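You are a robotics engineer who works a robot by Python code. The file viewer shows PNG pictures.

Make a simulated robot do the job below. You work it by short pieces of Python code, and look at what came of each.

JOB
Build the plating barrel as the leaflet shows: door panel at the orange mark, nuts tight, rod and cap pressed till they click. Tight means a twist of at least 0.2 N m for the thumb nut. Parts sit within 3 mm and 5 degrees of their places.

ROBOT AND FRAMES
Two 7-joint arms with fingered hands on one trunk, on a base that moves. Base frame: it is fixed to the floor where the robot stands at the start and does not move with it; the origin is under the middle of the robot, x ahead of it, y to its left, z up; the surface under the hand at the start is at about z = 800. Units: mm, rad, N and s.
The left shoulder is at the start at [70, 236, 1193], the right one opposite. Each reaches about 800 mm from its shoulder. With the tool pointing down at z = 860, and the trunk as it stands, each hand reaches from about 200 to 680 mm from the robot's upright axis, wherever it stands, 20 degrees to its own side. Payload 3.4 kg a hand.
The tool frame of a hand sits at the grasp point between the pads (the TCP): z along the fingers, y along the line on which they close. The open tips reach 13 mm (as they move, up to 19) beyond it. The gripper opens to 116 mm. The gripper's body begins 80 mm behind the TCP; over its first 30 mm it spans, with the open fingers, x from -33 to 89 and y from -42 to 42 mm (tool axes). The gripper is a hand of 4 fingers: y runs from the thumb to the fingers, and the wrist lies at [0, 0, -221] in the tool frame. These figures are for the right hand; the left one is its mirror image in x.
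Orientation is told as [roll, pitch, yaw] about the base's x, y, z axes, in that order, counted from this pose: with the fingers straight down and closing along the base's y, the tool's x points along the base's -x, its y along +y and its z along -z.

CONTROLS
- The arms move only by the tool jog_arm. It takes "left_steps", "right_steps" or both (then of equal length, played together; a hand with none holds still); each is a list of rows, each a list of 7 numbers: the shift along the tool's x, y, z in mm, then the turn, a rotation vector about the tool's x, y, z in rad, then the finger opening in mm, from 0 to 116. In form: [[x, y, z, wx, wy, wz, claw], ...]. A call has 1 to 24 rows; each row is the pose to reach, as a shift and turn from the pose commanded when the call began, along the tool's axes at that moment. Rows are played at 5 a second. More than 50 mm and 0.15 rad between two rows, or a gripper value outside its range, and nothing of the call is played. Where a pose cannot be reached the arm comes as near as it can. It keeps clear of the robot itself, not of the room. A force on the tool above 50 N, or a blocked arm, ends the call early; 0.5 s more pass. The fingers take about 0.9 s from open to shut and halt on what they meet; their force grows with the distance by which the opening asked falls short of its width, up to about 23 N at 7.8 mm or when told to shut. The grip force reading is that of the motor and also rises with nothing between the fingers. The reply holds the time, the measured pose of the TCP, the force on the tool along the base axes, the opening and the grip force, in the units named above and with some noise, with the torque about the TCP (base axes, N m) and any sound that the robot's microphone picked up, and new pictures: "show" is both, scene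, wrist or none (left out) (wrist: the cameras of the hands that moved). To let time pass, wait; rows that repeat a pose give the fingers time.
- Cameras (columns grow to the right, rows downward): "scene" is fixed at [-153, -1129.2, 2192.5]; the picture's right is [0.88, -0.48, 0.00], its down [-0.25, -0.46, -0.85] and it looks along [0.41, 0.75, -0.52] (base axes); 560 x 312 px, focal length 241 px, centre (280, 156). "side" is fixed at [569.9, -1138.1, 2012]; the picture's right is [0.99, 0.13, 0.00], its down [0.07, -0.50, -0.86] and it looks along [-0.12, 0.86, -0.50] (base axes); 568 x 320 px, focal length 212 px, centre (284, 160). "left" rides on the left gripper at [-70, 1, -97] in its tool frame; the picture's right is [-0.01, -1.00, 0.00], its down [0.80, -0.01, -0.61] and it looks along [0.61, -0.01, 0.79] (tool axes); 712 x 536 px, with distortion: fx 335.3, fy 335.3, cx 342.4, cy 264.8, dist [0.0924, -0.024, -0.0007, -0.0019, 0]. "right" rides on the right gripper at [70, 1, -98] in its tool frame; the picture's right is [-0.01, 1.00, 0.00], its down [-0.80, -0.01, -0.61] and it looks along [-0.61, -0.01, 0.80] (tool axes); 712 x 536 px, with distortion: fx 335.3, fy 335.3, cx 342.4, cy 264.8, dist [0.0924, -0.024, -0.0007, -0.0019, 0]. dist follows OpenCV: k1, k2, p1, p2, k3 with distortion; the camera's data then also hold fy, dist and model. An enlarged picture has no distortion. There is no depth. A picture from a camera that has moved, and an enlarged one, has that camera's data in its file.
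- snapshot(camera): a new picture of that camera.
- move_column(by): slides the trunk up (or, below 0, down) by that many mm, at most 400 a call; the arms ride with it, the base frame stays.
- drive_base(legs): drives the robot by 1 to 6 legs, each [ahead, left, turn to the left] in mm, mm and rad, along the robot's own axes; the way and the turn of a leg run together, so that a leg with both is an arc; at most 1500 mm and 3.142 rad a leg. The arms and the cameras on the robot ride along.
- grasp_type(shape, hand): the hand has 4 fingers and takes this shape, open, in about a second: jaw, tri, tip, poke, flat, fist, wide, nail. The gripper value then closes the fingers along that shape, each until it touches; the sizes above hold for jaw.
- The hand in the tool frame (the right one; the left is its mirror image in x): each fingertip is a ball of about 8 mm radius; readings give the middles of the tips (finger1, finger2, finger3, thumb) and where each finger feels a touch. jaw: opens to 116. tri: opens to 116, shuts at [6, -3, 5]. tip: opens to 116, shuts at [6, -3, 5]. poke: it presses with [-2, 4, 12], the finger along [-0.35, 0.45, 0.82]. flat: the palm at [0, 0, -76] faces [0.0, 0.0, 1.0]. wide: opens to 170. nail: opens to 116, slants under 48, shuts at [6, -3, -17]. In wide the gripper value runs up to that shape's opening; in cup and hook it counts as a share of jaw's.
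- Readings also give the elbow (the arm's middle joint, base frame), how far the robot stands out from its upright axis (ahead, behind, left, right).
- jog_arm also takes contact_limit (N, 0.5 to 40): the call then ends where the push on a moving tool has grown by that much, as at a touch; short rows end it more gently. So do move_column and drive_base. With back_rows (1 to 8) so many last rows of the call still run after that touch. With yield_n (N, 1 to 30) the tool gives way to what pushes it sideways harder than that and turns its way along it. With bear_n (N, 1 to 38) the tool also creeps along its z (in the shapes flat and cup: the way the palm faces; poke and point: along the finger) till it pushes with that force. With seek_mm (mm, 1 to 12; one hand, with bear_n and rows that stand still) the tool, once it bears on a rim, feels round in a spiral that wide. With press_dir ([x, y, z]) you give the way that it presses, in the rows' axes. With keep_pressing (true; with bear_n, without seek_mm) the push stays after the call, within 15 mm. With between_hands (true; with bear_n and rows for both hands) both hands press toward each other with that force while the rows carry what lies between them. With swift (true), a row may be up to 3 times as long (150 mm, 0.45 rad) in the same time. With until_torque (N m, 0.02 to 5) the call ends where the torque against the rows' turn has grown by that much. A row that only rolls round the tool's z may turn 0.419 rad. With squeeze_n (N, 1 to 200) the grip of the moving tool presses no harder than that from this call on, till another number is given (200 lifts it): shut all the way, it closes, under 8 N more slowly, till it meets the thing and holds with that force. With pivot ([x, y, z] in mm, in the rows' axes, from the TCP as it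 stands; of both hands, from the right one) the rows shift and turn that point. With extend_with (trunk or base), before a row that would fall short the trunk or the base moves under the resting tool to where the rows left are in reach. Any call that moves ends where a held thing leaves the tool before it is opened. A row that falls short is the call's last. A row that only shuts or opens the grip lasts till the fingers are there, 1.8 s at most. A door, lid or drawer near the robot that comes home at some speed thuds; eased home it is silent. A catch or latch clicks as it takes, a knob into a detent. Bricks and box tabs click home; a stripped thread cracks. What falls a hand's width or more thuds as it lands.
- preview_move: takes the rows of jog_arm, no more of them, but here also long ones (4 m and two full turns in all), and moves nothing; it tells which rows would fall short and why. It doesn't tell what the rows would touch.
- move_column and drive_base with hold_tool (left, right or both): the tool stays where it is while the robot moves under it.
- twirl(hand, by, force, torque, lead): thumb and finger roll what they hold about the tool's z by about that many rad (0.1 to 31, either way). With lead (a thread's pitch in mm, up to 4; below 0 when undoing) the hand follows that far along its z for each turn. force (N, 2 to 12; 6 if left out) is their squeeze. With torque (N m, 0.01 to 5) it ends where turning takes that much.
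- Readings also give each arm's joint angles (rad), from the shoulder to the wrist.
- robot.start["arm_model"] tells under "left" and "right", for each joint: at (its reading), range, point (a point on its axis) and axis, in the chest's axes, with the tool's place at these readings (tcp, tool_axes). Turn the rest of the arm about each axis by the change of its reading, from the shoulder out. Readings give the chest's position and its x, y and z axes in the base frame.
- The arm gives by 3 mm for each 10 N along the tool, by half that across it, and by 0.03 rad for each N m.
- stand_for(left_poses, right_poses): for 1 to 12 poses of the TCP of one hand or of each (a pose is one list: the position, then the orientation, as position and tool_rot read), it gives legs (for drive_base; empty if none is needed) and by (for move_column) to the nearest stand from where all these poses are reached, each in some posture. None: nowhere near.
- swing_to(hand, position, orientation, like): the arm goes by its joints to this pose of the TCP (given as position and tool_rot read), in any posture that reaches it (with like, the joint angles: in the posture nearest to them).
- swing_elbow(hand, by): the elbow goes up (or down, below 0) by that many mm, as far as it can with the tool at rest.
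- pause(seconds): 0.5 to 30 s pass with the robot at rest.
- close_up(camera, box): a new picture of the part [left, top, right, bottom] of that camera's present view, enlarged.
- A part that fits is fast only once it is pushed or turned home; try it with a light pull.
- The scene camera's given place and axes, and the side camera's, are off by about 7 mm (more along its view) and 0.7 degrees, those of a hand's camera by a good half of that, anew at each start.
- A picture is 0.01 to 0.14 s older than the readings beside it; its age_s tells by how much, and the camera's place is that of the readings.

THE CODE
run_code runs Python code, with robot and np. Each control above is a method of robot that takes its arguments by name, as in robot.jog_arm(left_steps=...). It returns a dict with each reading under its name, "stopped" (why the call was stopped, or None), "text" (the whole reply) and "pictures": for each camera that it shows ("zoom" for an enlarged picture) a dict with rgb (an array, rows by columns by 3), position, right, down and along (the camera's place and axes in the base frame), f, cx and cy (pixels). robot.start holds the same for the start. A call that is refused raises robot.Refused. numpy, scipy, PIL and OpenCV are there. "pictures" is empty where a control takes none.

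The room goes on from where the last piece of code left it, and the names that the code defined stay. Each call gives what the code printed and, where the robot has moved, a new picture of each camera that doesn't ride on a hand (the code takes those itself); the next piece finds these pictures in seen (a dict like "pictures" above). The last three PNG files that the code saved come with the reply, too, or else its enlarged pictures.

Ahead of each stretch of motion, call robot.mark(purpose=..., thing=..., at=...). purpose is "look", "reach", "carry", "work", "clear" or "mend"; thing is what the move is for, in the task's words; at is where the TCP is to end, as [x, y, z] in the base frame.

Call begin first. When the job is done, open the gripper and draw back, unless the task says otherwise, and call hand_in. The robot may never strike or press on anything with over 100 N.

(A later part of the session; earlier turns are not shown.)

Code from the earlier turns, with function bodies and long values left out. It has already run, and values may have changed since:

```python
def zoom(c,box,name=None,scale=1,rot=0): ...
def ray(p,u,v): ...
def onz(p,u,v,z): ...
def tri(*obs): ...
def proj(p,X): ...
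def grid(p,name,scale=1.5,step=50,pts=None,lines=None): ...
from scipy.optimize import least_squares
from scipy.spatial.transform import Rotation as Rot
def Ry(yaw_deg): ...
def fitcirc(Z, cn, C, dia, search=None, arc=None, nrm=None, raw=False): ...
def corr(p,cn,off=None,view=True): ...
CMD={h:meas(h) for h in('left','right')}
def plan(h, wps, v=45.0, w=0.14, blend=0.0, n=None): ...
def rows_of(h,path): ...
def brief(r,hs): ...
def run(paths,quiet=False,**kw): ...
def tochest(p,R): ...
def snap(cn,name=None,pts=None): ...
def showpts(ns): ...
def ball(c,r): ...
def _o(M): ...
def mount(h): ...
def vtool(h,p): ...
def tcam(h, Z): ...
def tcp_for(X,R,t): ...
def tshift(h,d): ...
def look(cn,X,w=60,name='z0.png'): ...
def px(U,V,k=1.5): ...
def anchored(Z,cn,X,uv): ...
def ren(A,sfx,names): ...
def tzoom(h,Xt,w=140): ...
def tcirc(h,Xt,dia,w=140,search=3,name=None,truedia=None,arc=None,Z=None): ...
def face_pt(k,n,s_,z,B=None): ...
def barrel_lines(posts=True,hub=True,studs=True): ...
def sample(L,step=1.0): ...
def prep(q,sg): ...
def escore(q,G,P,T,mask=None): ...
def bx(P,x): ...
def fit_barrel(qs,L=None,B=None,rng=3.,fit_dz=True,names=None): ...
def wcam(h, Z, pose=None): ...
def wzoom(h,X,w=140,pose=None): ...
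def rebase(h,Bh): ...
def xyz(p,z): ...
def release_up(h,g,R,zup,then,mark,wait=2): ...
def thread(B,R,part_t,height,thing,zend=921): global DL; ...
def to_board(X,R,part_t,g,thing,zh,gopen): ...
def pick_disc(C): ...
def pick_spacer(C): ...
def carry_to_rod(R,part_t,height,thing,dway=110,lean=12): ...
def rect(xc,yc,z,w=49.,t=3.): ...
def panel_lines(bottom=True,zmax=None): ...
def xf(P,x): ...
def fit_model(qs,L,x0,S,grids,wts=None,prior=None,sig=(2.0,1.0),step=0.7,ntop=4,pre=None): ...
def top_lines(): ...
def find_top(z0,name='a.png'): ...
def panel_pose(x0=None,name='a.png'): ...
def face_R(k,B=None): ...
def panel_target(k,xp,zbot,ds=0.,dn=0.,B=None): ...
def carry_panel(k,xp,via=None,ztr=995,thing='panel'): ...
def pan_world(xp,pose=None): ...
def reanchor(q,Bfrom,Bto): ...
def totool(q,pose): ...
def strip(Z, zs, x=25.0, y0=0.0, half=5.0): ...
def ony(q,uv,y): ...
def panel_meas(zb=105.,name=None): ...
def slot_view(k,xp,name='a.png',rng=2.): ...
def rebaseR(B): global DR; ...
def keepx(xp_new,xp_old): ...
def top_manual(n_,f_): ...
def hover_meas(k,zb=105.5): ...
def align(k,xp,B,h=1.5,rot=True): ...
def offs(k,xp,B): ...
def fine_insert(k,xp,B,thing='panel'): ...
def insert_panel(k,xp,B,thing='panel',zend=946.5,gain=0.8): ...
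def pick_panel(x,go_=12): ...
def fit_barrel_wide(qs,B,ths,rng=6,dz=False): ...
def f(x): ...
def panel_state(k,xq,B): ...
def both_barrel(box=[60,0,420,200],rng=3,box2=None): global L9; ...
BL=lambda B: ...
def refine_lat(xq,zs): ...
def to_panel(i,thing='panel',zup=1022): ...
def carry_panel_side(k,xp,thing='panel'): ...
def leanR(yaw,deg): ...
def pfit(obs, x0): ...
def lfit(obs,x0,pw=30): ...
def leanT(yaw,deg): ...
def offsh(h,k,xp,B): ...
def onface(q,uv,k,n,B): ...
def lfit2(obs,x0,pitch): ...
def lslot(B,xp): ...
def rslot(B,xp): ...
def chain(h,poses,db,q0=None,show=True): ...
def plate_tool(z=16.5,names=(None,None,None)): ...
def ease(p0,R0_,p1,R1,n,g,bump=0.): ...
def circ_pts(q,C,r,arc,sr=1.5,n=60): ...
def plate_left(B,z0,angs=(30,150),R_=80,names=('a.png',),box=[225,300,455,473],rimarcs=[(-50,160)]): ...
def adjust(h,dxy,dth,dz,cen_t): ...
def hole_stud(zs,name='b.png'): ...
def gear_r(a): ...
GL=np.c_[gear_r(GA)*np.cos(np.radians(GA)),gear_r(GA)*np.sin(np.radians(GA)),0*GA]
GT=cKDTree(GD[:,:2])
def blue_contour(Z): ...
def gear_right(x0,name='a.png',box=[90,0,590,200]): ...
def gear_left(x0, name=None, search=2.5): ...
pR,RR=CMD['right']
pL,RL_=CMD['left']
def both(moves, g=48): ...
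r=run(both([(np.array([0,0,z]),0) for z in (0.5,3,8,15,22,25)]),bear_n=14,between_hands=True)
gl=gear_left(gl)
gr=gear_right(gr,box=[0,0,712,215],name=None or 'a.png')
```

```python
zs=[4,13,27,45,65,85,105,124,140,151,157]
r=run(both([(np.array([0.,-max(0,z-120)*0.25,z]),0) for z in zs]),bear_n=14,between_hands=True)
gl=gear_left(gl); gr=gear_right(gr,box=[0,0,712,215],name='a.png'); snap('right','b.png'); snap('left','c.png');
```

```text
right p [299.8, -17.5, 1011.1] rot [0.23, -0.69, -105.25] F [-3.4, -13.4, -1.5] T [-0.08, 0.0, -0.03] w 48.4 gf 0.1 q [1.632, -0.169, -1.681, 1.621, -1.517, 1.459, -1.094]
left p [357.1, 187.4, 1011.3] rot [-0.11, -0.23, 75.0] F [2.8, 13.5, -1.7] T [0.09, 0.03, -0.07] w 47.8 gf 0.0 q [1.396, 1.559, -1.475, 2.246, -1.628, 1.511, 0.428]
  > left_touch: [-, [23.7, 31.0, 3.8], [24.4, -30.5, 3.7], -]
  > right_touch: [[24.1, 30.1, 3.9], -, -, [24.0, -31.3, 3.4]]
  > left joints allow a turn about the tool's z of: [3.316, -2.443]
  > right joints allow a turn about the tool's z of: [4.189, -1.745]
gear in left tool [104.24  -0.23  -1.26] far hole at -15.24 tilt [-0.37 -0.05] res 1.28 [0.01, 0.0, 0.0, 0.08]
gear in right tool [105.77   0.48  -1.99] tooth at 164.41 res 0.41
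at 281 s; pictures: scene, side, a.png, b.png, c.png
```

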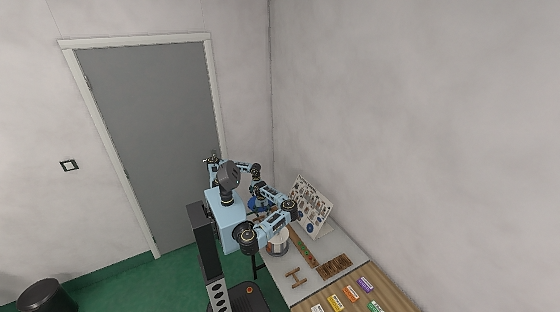

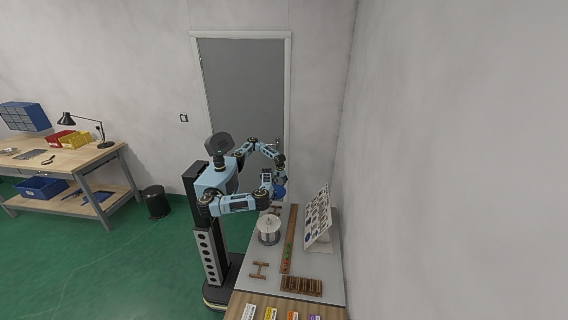

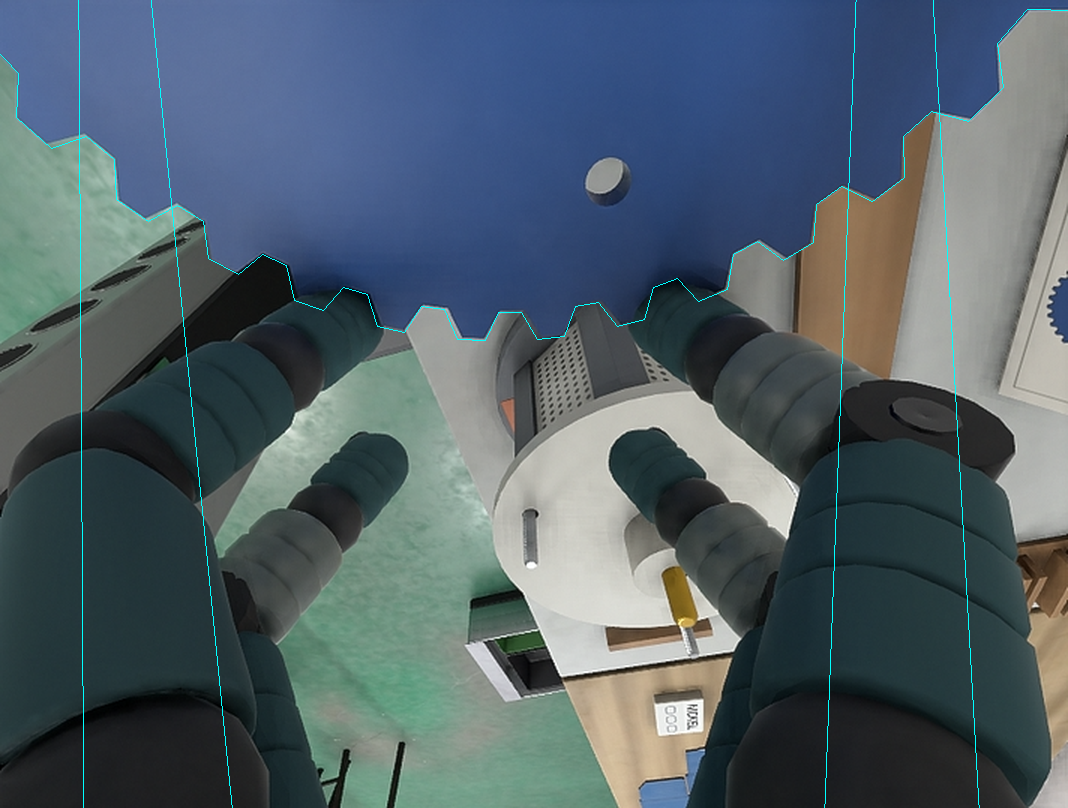

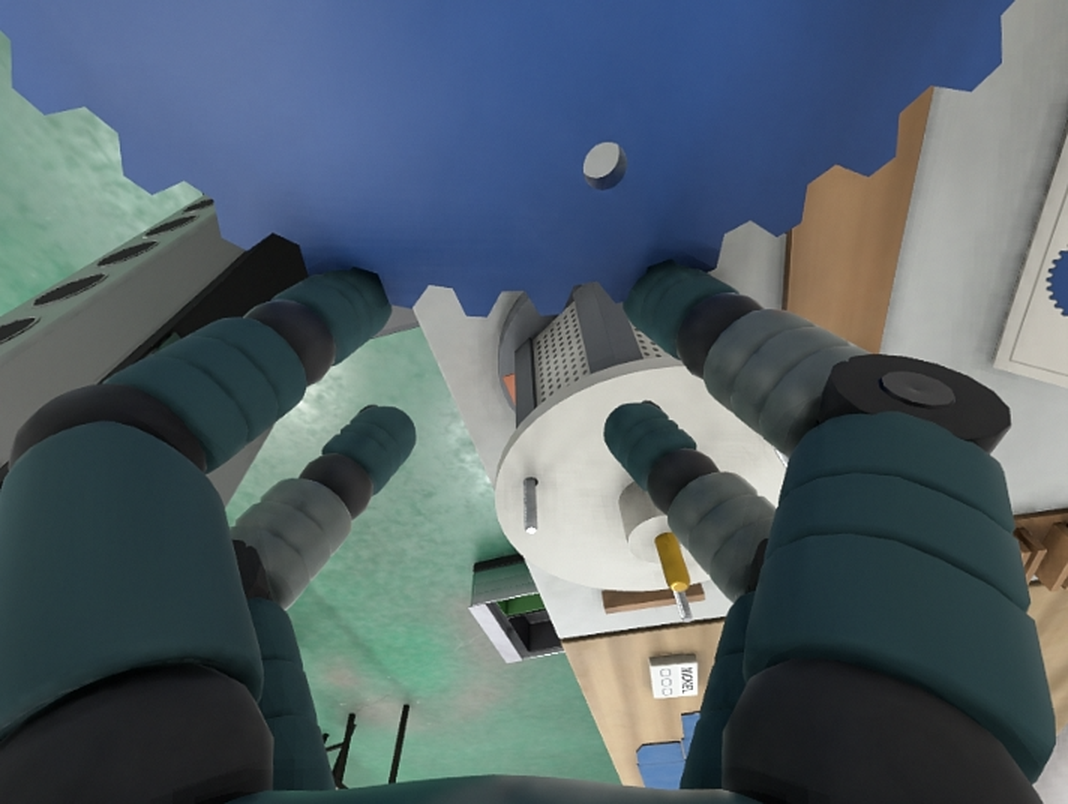

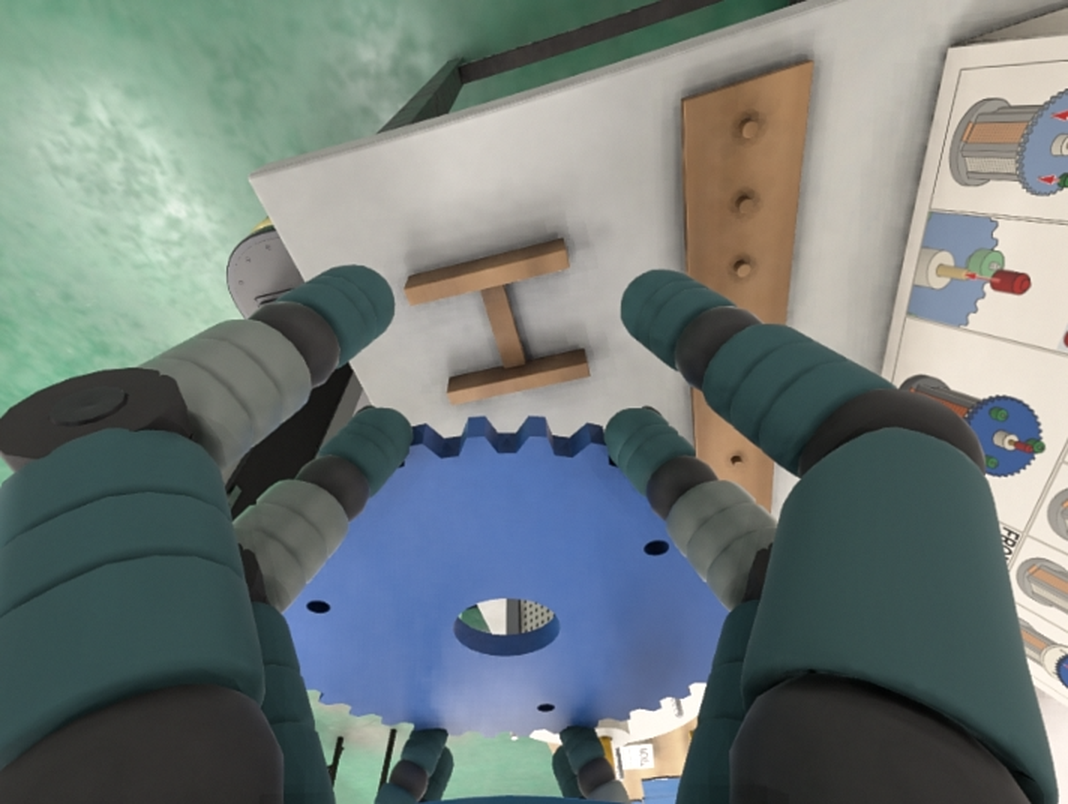

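```python
Z1=wcam('right',zoom('right',[325,305,385,350],'a.png',1)); Z2=wcam('right',zoom('right',[415,360,490,417],'b.png',1))
q=wcam('right',snap('right'))
for uv,z,d in [((531,530),965.2,4),((686,614),965.2,4),((680,587),984.4,6)]:
    X=onz(q,*px(*uv),z); Z=wzoom('right',X,60); uv_,C,dd,e=fitcirc(Z,'right',X,d,1.0,raw=True); print(X,C,round(dd,2),round(e,2))
print(CMD['right'][0],CMD['left'][0])
```

```text
[ 276.85 -130.93  965.2 ] [ 276.94 -131.38  965.2 ] 3.98 0.0
[ 336.19 -217.88  965.2 ] [ 335.39 -216.65  965.2 ] 3.71 0.15
[ 333.4  -160.48  984.4 ] [ 333.51 -161.22  984.4 ] 6.41 0.21
[ 299.8  -17.5 1011.1] [ 357.1  187.4 1011.3]
at 281 s; pictures: a.png, b.png
```

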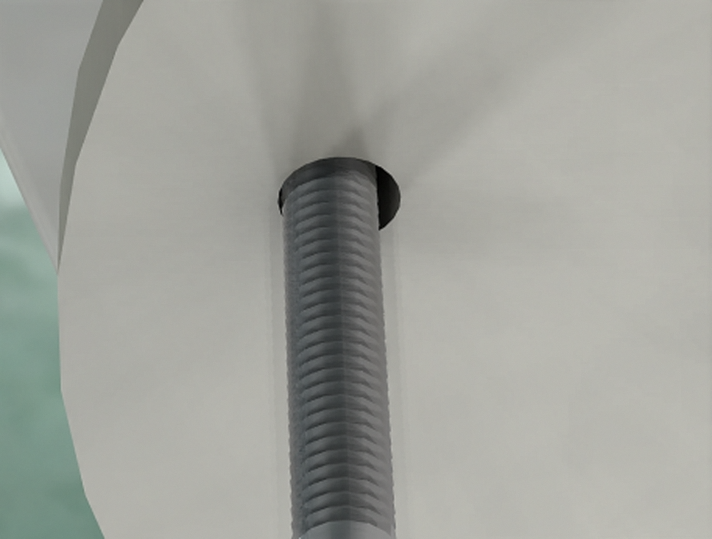

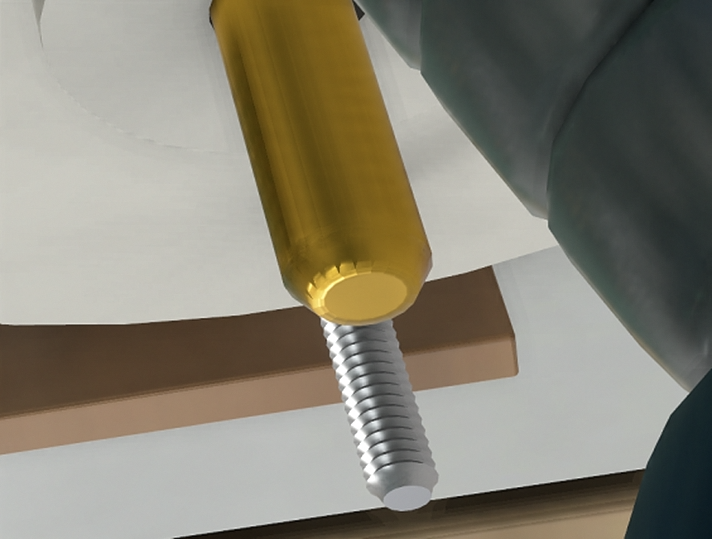

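```python
D=np.array([4.65,-245.5,0]); us=np.array([4,14,30,51,75,100,125,150,174,196,215,230,240,244.5,245.5,245.5,245.5,245.5])/245.5
dz=[0,0,0,0,0,0,0,0,0,0,0,-1,-4,-9,-16,-24,-31,-34]
r=run(both([(D*u+[0,0,z],2.4*u) for u,z in zip(us,dz)]),bear_n=14,between_hands=True)
gl=gear_left(gl); gr=gear_right(gr,box=[0,0,712,215],name='a.png'); snap('left','a.png')
Zh=tcam('right',zoom('right',[365,80,445,140],'b.png',1.5)); Zc_=tcam('left',zoom('left',[285,385,395,468],'c.png',1.5))
```

```text
right p [315.1, -238.2, 977.1] rot [-0.06, -0.17, -102.9] F [0.6, -0.2, 0.5] T [-0.04, -0.03, -0.06] w 47.6 gf 0.1 q [1.611, 0.649, -1.817, 2.276, -1.691, 1.386, -1.283]
left p [348.6, -86.6, 979.7] rot [0.11, -0.23, 76.89] F [-0.1, 0.0, -0.2] T [0.0, 0.02, -0.01] w 47.5 gf 0.1 q [1.321, 0.609, -1.522, 2.135, -1.798, 1.602, 1.29]
  > left joints allow a turn about the tool's z of: [4.189, -1.745]
  > right joints allow a turn about the tool's z of: [4.363, -1.571]
gear in left tool [97.21  0.59 -4.16] far hole at -17.33 tilt [ 1.41 -0.67] res 10.95 [0.25, 0.28, 0.24, 0.37]
gear in right tool [154.18  -5.59 -96.98] tooth at 166.97 res 0.00
at 285 s; pictures: scene, side, a.png, b.png, c.png
```

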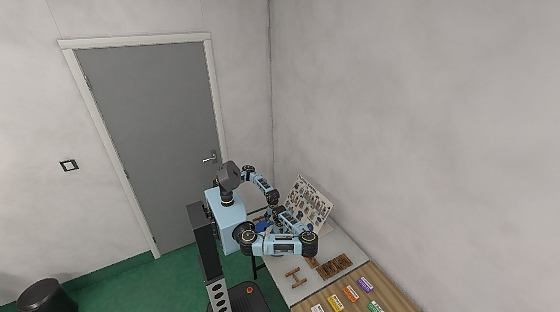

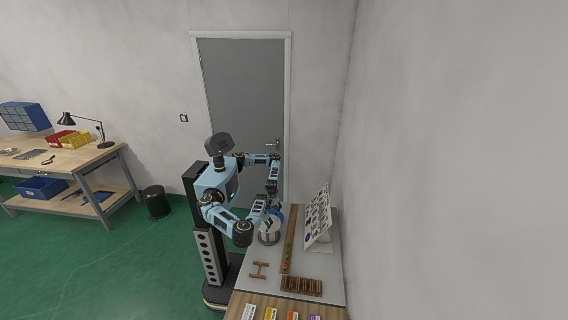

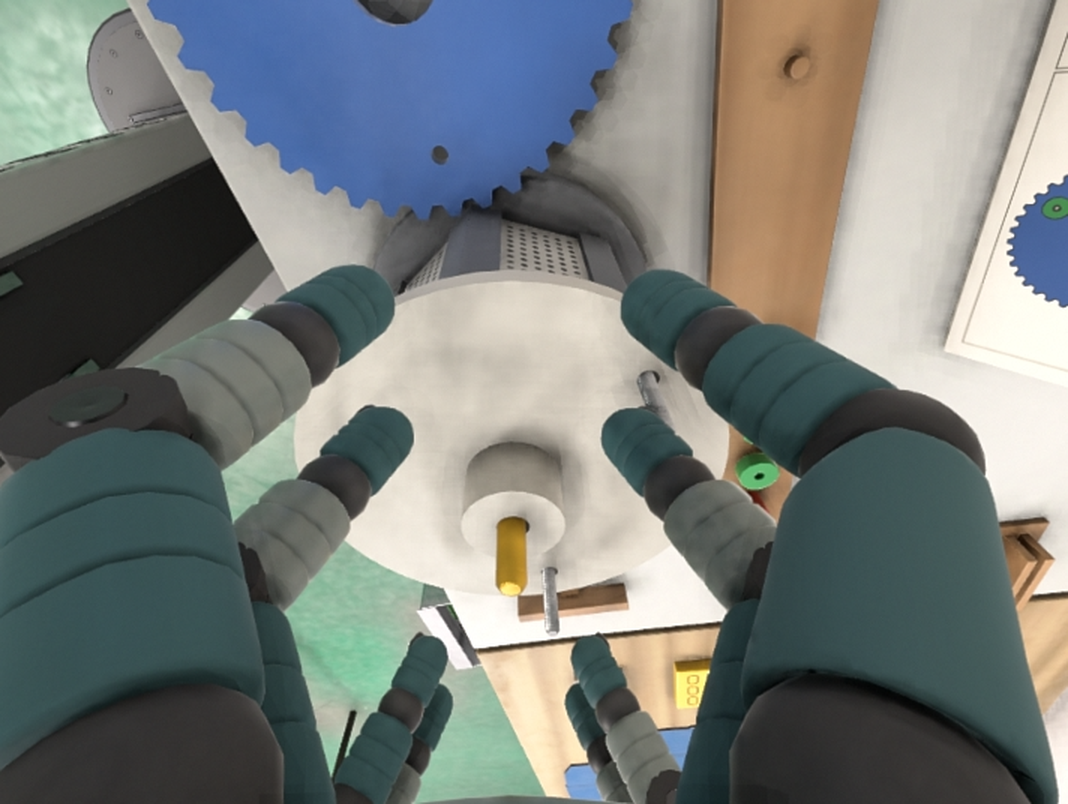

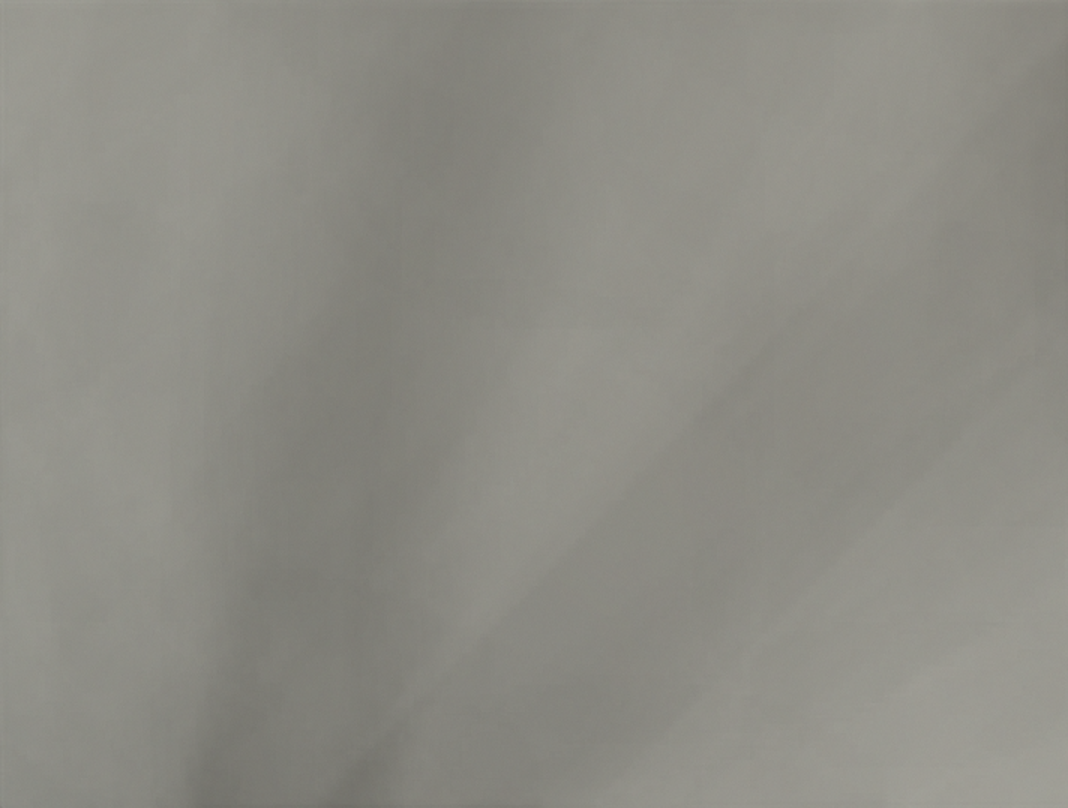

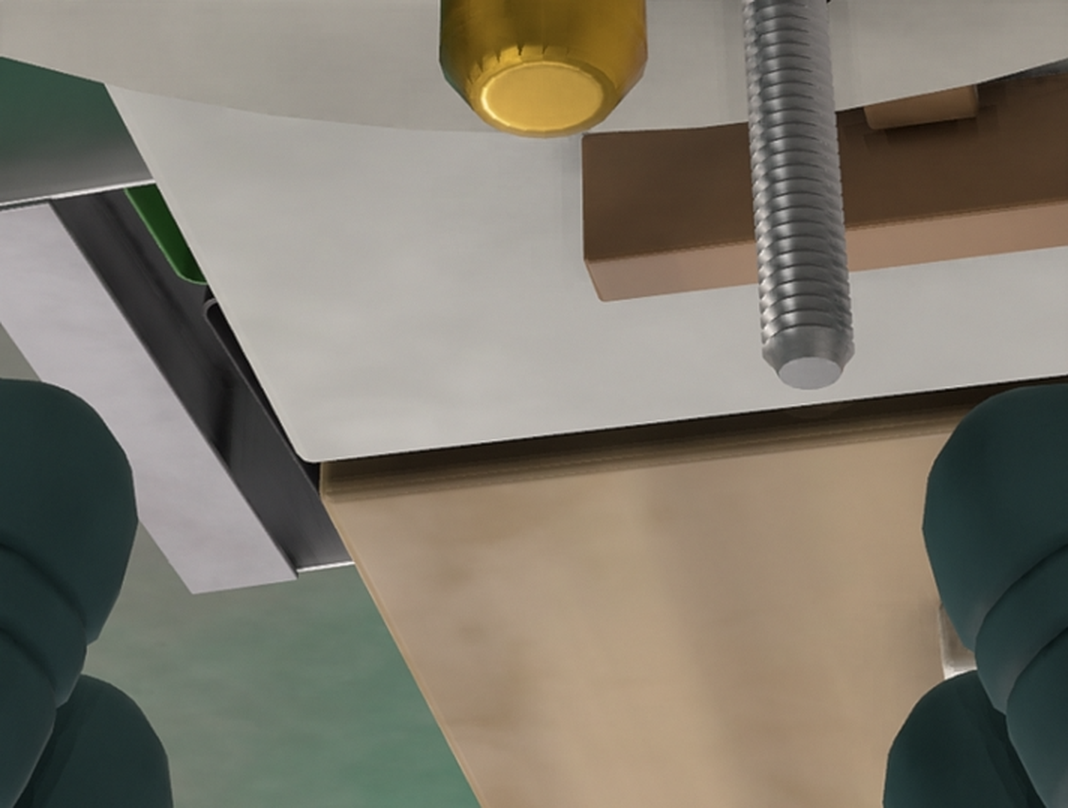

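```python
print(r['text'])
look('side',np.array([330,-30,850.]),80,'a.png'); look('scene',np.array([330,-30,850.]),80,'b.png'); Zg=wcam('left',zoom('left',[60,0,480,316],'c.png',1.5))
```

```text
time: 285.1
left_position: [348.6, -86.6, 979.7]
left_tool_rot: [0.002, -0.004, 1.342]
left_ft_force: [-0.1, 0.0, -0.2]
left_wrist_torque: [0.0, 0.02, -0.01]
left_gripper_width: 47.5
left_grasp_force: 0.1
left_shape: jaw
left_fingertips: [[-18.9, 32.2, 5.8], [19.5, 32.8, 4.7], [19.5, -32.6, 4.2], [-18.0, -31.9, 4.3]]
left_joint angles: [1.321, 0.609, -1.522, 2.135, -1.798, 1.602, 1.29]
left_elbow: [303.6, 213.5, 1198.8]
right_position: [315.1, -238.2, 977.1]
right_tool_rot: [-0.001, -0.003, -1.796]
right_ft_force: [0.6, -0.2, 0.5]
right_wrist_torque: [-0.04, -0.03, -0.06]
right_gripper_width: 47.6
right_grasp_force: 0.1
right_shape: tip
right_fingertips: [[19.7, 32.1, 4.1], [-19.0, 32.1, 4.0], [-19.6, -31.7, 4.3], [19.0, -33.0, 5.1]]
right_joint angles: [1.611, 0.649, -1.817, 2.276, -1.691, 1.386, -1.283]
right_elbow: [303.8, -534.4, 1257.0]
left joints allow a turn about the tool's z of: [4.189, -1.745]
right joints allow a turn about the tool's z of: [4.363, -1.571]
trunk travel left (down, up): [-762.0, 178.0]
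robot x, y, heading: [-0.3, -153.6, 0.002]
stands out: [419.0, 263.0, 428.0, 445.0]
chest position: [1.7, -154.8, 1255.4]
chest axes: [[1.0, -0.0016, -0.0026], [0.0016, 1.0, 0.0001], [0.0026, -0.0001, 1.0]]
at 285 s; pictures: a.png, b.png, c.png
```

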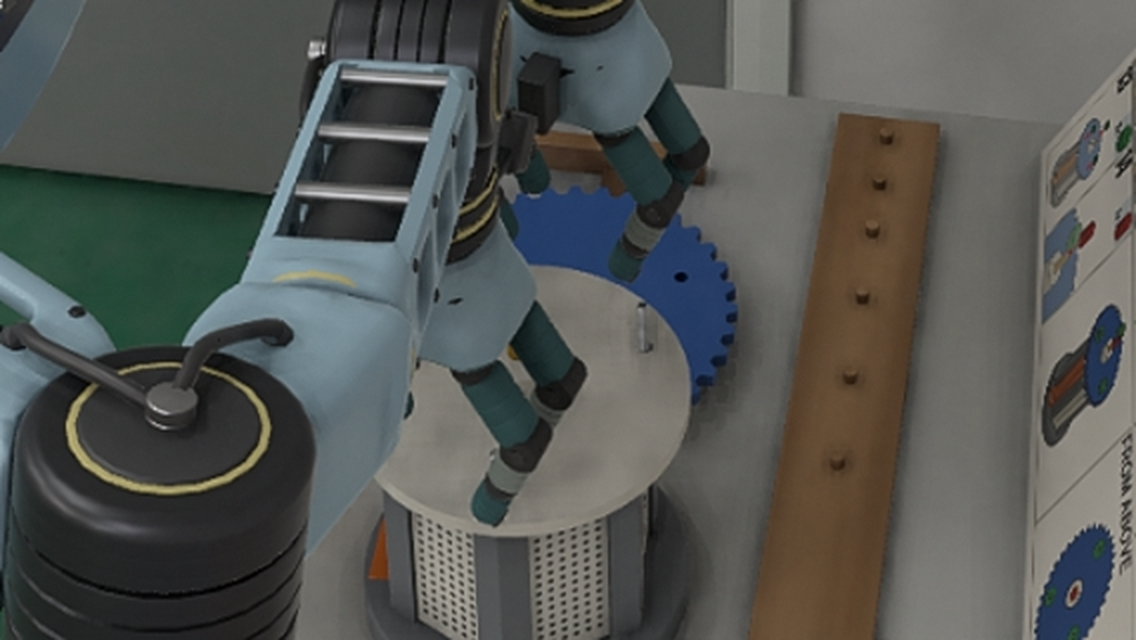

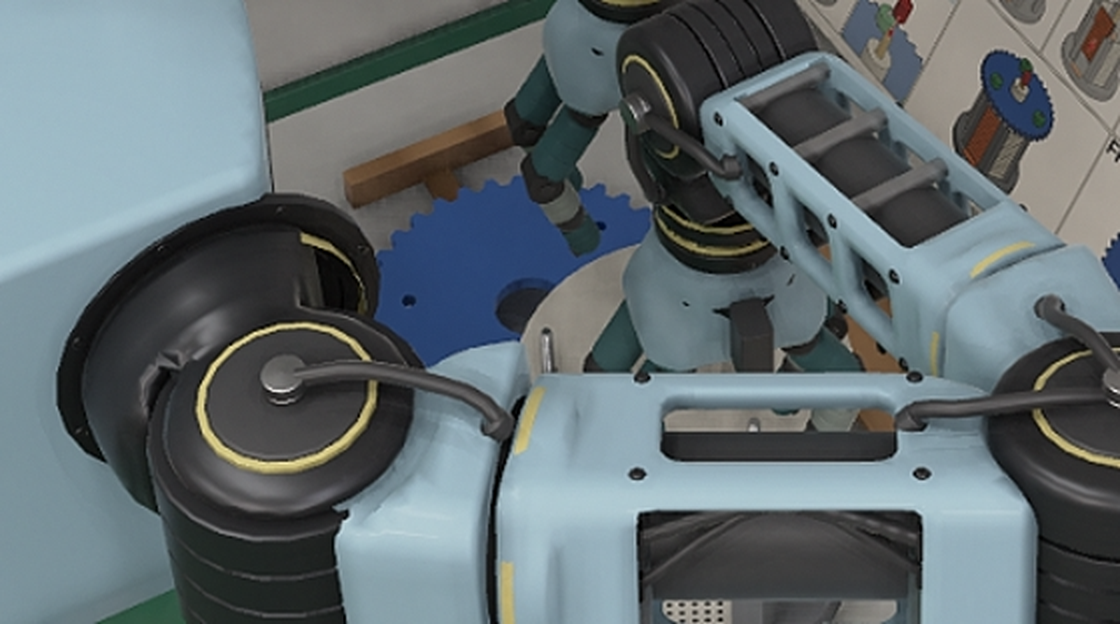

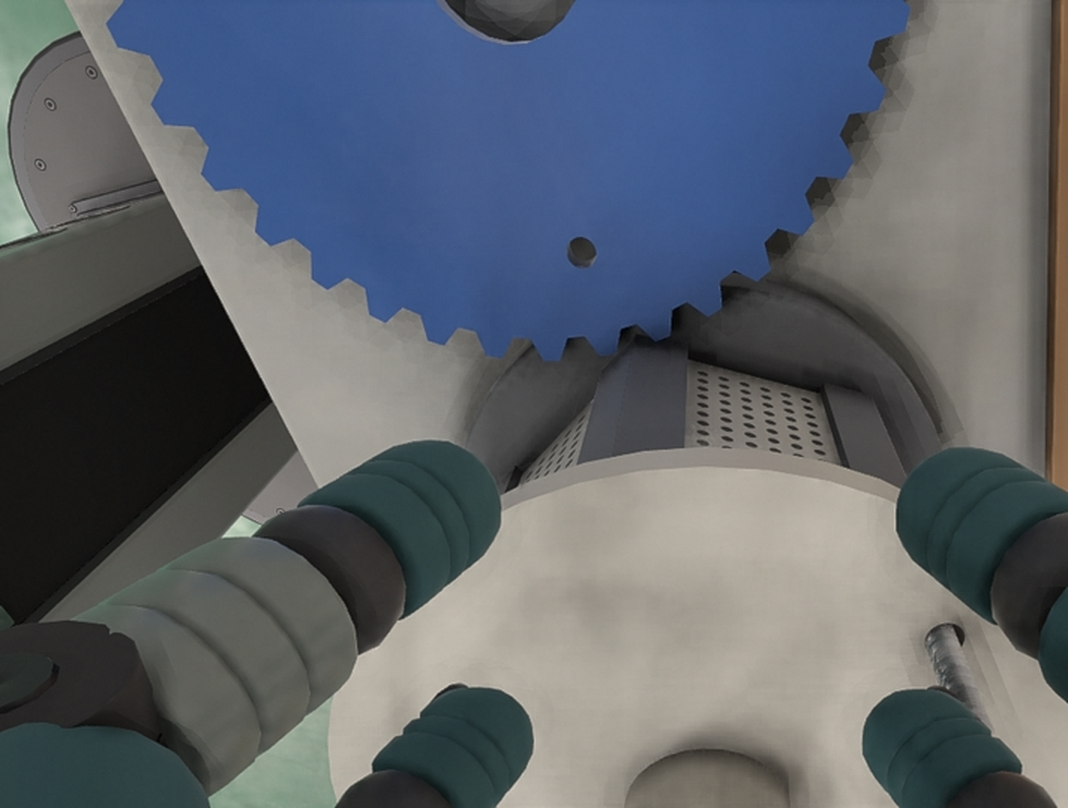

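```python
Zg=wcam('left',zoom('left',[70,0,450,160])); c=blue_contour(Zg)[::3]
uvh=fitcirc(wzoom('left',onz(Zg,*proj(Zg,onz(wcam('left',snap('left')),*px(440,155),830))[0],830),60),'left',onz(wcam('left',snap('left')),*px(440,155),830),7.5,1.5,raw=True); print('hole',uvh[1],uvh[2])
hole=uvh[1]; c=np.array([uv for uv in c if onz(Zg,*uv,830)[0]<350])
def res(x):
    Rm_=Rot.from_rotvec([x[4],0,0]).as_matrix(); P=[]
    for u,v in c:
        o,d=ray(Zg,u,v); n_=Rm_[:,2]; P.append(Rm_.T@(o+d*((x[:3]-o)@n_)/(d@n_)-x[:3]))
    P=np.array(P)[:,:2]; a=-x[3]; P=P@np.array([[np.cos(a),np.sin(a)],[-np.sin(a),np.cos(a)]])
    H=x[:3]+Rm_@(63.5*np.array([np.cos(x[3]),np.sin(x[3]),0])); return np.r_[GT.query(P)[0],(proj(Zg,H)[0]-proj(Zg,hole)[0])*2,(x[4]-0.02)*200]
best=min((least_squares(res,np.r_[hole[:2]-63.5*np.array([np.cos(a),np.sin(a)]),830,a,0.02],loss='soft_l1',f_scale=.3,x_scale=[1,1,1,.01,.01]) for a in np.radians([262,266,270,274,278])),key=lambda s:s.cost)
gw=best.x; print('gear',gw[:3],np.degrees(gw[3:]),np.median(best.fun))
Rg=Rot.from_rotvec([gw[4],0,0]).as_matrix()@Rot.from_rotvec([0,0,gw[3]]).as_matrix(); grid(Zg,'a.png',1.5,0,lines=[GL@Rg.T+gw[:3]])
q=wcam('left',snap('left'))
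for uv,z,d in [((511,589),984.4,6.4),((552,631),965.2,4),((648,376),937.6,7.5)]: print(onz(q,*px(*uv),z))
for z in (0,300): print('bin',[np.round(onz(q,*px(*uv),z)) for uv in [(418,610),(458,668),(478,665)]])
snap('right','b.png'); zoom('side',[150,200,310,320],'c.png',1.5);
```

```text
hole [323.15 -63.01 830.  ] 7.504689807429573
gear [394.66  31.81 995.73] [246.48   1.09] 1.826706048011237
[ 333.09 -159.26  984.4 ]
[ 336.51 -221.07  965.2 ]
[ 387.89 -122.28  937.6 ]
bin [array([ -376., -1719.,     0.]), array([ -351., -2181.,     0.]), array([ -261., -2178.,     0.])]
bin [array([ -170., -1245.,   300.]), array([ -151., -1578.,   300.]), array([  -87., -1576.,   300.])]
at 285 s; pictures: a.png, b.png, c.png
```

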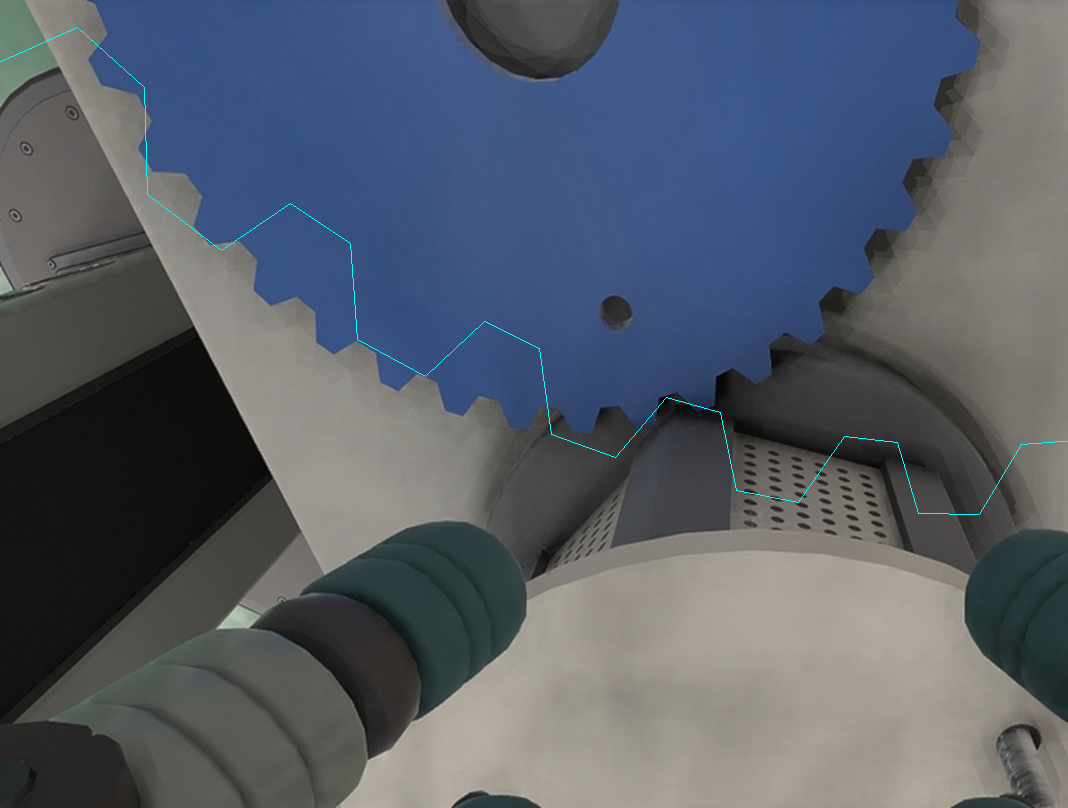

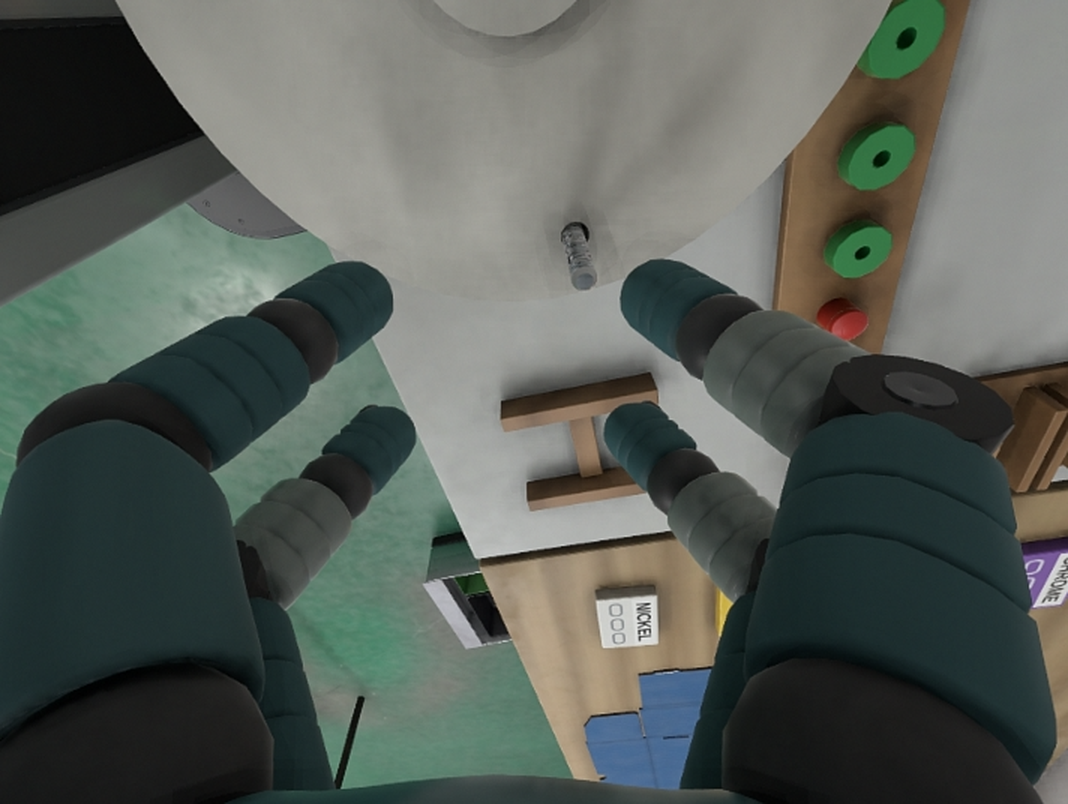

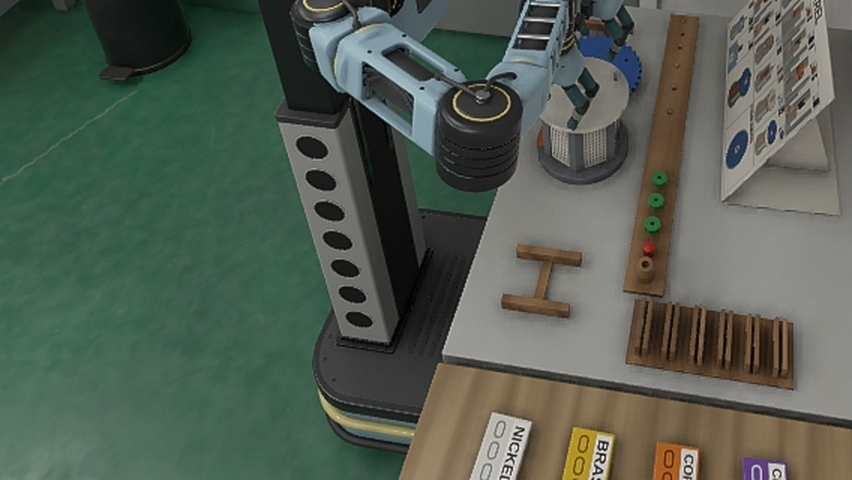

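```python
res0=res
best=min((least_squares(lambda x:np.r_[res0(x),(x[2]-830.3)*np.ones(40)*0.3],np.r_[hole[:2]-63.5*np.array([np.cos(a),np.sin(a)]),830.3,a,0.02],loss='soft_l1',f_scale=.3,x_scale=[1,1,1,.01,.01],bounds=([300,-20,826,4.4,-.05],[345,20,835,5.0,.08])) for a in np.radians([262,266,270,274,278])),key=lambda s:s.cost)
gw=best.x; print('gear',gw[:3],np.degrees(gw[3:]),np.median(best.fun))
Rg=Rot.from_rotvec([gw[4],0,0]).as_matrix()@Rot.from_rotvec([0,0,gw[3]]).as_matrix(); grid(Zg,'a.png',1.5,0,lines=[GL[:-3]@Rg.T+gw[:3]])
Zs_=corr(zoom('scene',[200,215,374,312]),'scene')
tb=np.array([[212,215,800],[212,-531,800]]); 
grid(Zs_,'b.png',2,0,lines=[tb,tb*[1,1,0],np.array([[-263,-153.6-255,0],[263,-153.6-255,0],[263,-153.6+255,0]])])
```

```text
gear [324.72   2.92 830.32] [269.84  -2.86] 0.34970603569588077
at 285 s; pictures: a.png, b.png
```

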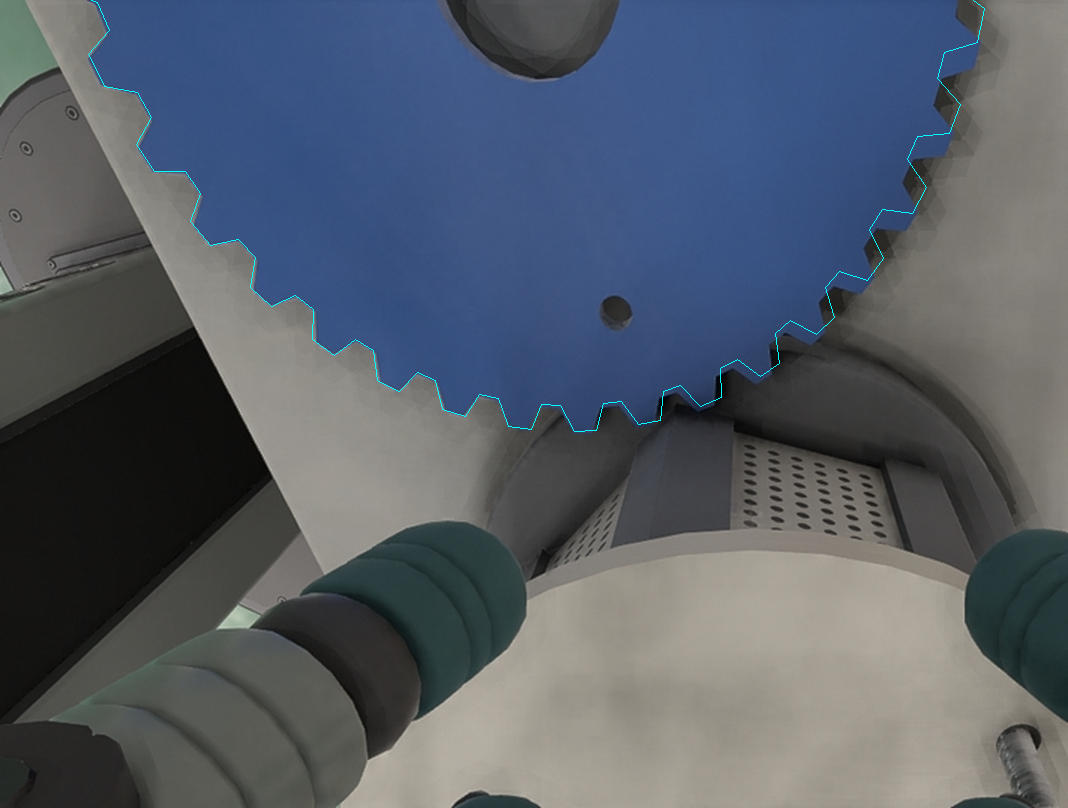

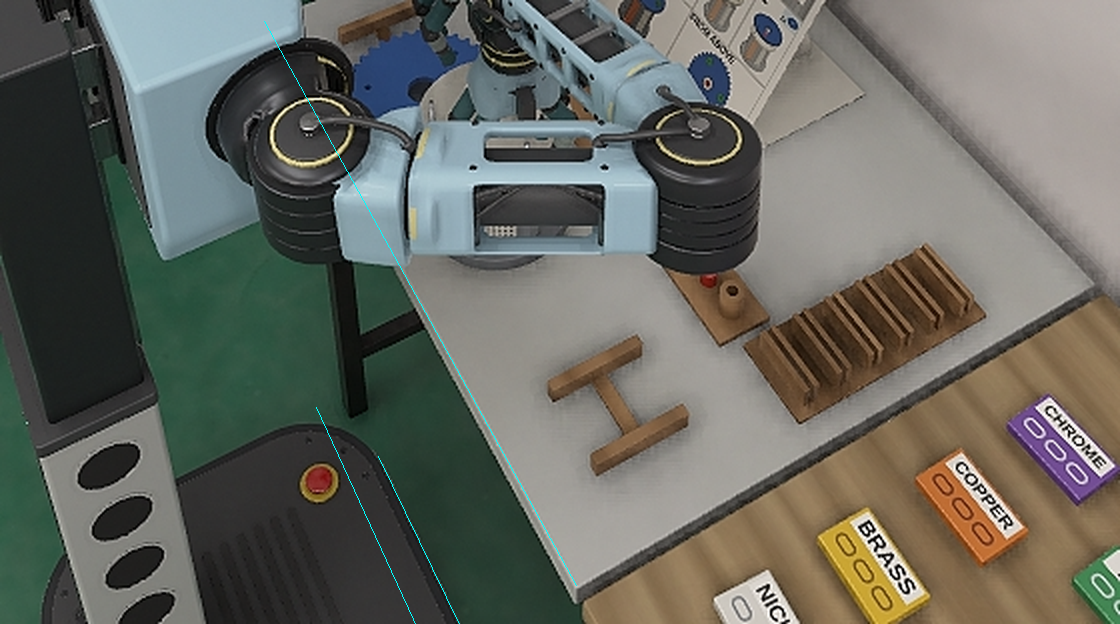

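```python
S1=corr(look('side',np.array([330,-30,850.]),80,'a.png'),'side'); S2=corr(look('scene',np.array([330,-30,850.]),80,'a.png'),'scene')
print('30 hole',tri((S1,*px(681,276,2)),(S2,*px(602,226,2))) if True else '')
print(onz(S1,*px(681,276,2),831),onz(S2,*px(602,226,2),831),onz(S2,*px(409,300,2),831))
def rr(x):
    Rm_=Rot.from_rotvec([x[4],x[5],0]).as_matrix(); H=[x[:3]+Rm_@(63.5*np.array([np.cos(x[3]+a),np.sin(x[3]+a),0])) for a in np.radians([0,120,240])]
    o=list((proj(Zg,H[0])[0]-proj(Zg,hole)[0]))+list(proj(S1,H[1])[0]-px(681,276,2))+list(proj(S2,H[1])[0]-px(602,226,2))+list(proj(S2,H[2])[0]-px(409,300,2))
    P=[]
    for u,v in c[::2]:
        o_,d=ray(Zg,u,v); n_=Rm_[:,2]; P.append(Rm_.T@(o_+d*((x[:3]-o_)@n_)/(d@n_)-x[:3]))
    P=np.array(P)[:,:2]; a=-x[3]; P=P@np.array([[np.cos(a),np.sin(a)],[-np.sin(a),np.cos(a)]]); return np.r_[o,GT.query(P)[0]]
s=least_squares(rr,np.r_[gw[:4],0,0],loss='soft_l1',f_scale=.5,x_scale=[1,1,1,.01,.01,.01]); print(s.x[:3],np.degrees(s.x[3:]),np.round(s.fun[:8],1),np.median(s.fun[8:]))
db=np.zeros(3); G=np.array([324.5,1.5,0])
for ang in (30,):
    ax=np.array([np.cos(np.radians(ang)),np.sin(np.radians(ang)),0])
    chain('right',[(G-108*ax+[0,0,z],Ry(180+ang)) for z in (1010,900,828)],db); chain('left',[(G+108*ax+[0,0,z],Ry(ang)) for z in (1010,900,828)],db)
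```

```text
30 hole (array([381.01,  25.22, 834.47]), [0.11, 0.11])
[380.47  28.82 831.  ] [382.33  28.01 831.  ] [270.89  32.   831.  ]
[336.76  35.67 935.65] [291.68 -13.39 -38.11] [  -4.1 -158.5    0.1 -120.1  -37.7 -111.8    8.2  -54.6] 1.6751005770749656
right [ 231.  -52. 1010.] yaw 210 err 0.0 0.000 margin 0.29 j2 [ 1.68 -0.11 -1.69  1.94 -1.52  1.41 -0.06] elbow [ 337. -331. 1281.]
right [231. -52. 900.] yaw 210 err 0.0 0.000 margin 0.28 j2 [ 1.35 -0.12 -1.86  1.83 -1.85  1.38 -0.08] elbow [ 330. -330. 1191.]
right [231. -52. 828.] yaw 210 err 0.0 0.000 margin 0.30 j2 [ 1.1  -0.1  -1.9   1.69 -2.08  1.38 -0.18] elbow [ 305. -336. 1126.]
left [ 418.   55. 1010.] yaw 30 err 0.0 0.000 margin 0.45 j4 [ 1.53  1.03 -1.59  2.06 -1.62  1.53 -0.02] elbow [ 234.  303. 1247.]
left [418.  55. 900.] yaw 30 err 0.0 0.000 margin 0.56 j4 [ 1.31  0.98 -1.69  1.96 -1.84  1.32 -0.02] elbow [ 239.  293. 1207.]
left [418.  55. 828.] yaw 30 err 0.0 0.000 margin 0.70 j4 [ 1.15  0.9  -1.71  1.81 -1.96  1.2  -0.04] elbow [ 243.  279. 1174.]
at 285 s; pictures: a.png
```

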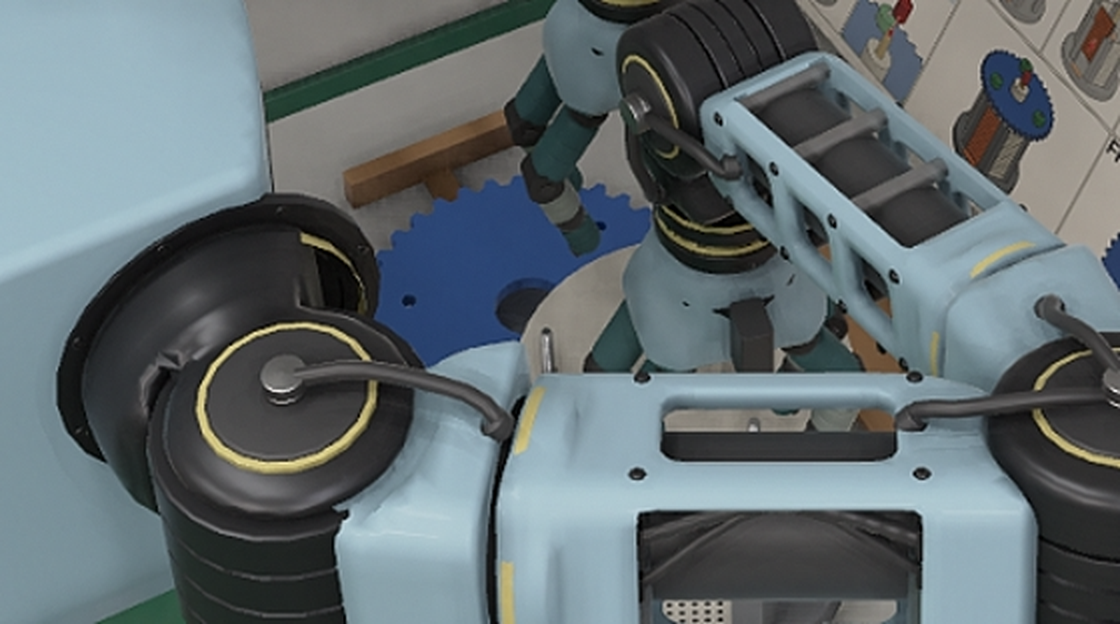

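```python
G=np.array([325.3,0.,0]); ax=np.array([np.cos(np.radians(19)),np.sin(np.radians(19)),0])
PRg=G-113*ax+[0,0,880]; PLg=G+113*ax+[0,0,880]
pR,RR=CMD['right']; pL,RL_=CMD['left']
wr=[(xyz(pR,1014),RR,48,18),(np.array([262,-120,1018.]),Ry(222),48,36),(xyz(PRg,1000)+[0,4,0],Ry(199),48,32),(PRg+[0,4,40],Ry(199),48,30),(PRg,Ry(199),48,20)]
wl=[(xyz(pL,1014),RL_,48,18),(np.array([402,-5,1014.]),Ry(42),48,27),(xyz(PLg,985),Ry(19),48,22),(PLg+[0,0,40],Ry(19),48,26),(PLg,Ry(19),48,20)]
pr=plan('right',wr,blend=0.4); pl=plan('left',wl,blend=0.4,n=len(pr)); print(len(pr),[int(np.linalg.norm(a[0]-b[0])) for a,b in zip(pr,pl)])
print(robot.preview_move(right_steps=rows_of('right',pr),left_steps=rows_of('left',pl))['text'].split('\n')[:2])
print(robot.preview_move(right_steps=rows_of('right',[(xyz(PRg,827),Ry(199),48),(xyz(PRg,1010)+[0,15,0],Ry(204),48)]))['text'].split('\n')[:1])
```

```text
15 [155, 155, 155, 156, 161, 170, 181, 193, 207, 222, 224, 224, 224, 225, 225]
['every row is in reach', 'left fingertips at the last pose, as now bent (base frame): [[440.0, 73.0, 873.0], [404.0, 61.0, 873.0], [425.0, 1.0, 874.0], [460.0, 13.0, 873.0]]']
['every row is in reach']
at 285 s; pictures: scene, side
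```

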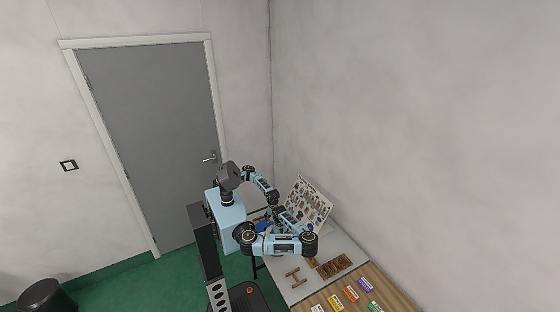

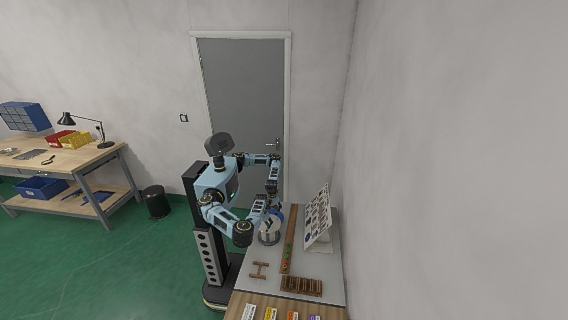

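```python
robot.mark(purpose='mend',thing='blue gear',at=(G-106*ax+[0,0,829]).tolist())
r=run({'right':pr,'left':pl})
snap('right','a.png'); snap('left','b.png');
```

```text
right p [218.8, -33.4, 879.5] rot [0.17, 0.17, -160.89] F [0.4, -0.2, 0.7] T [-0.02, 0.02, 0.02] w 47.6 gf 0.0 q [1.428, -0.248, -1.984, 1.742, -1.787, 1.23, 0.15]
left p [431.3, 36.1, 878.5] rot [-0.17, -0.06, 19.31] F [-0.1, -0.5, -0.6] T [-0.01, -0.02, 0.04] w 47.5 gf 0.0 q [1.168, 0.871, -1.58, 1.845, -1.916, 1.335, -0.218]
  > left joints allow a turn about the tool's z of: [2.793, -3.316]
  > right joints allow a turn about the tool's z of: [3.316, -3.142]
at 289 s; pictures: scene, side, a.png, b.png
```

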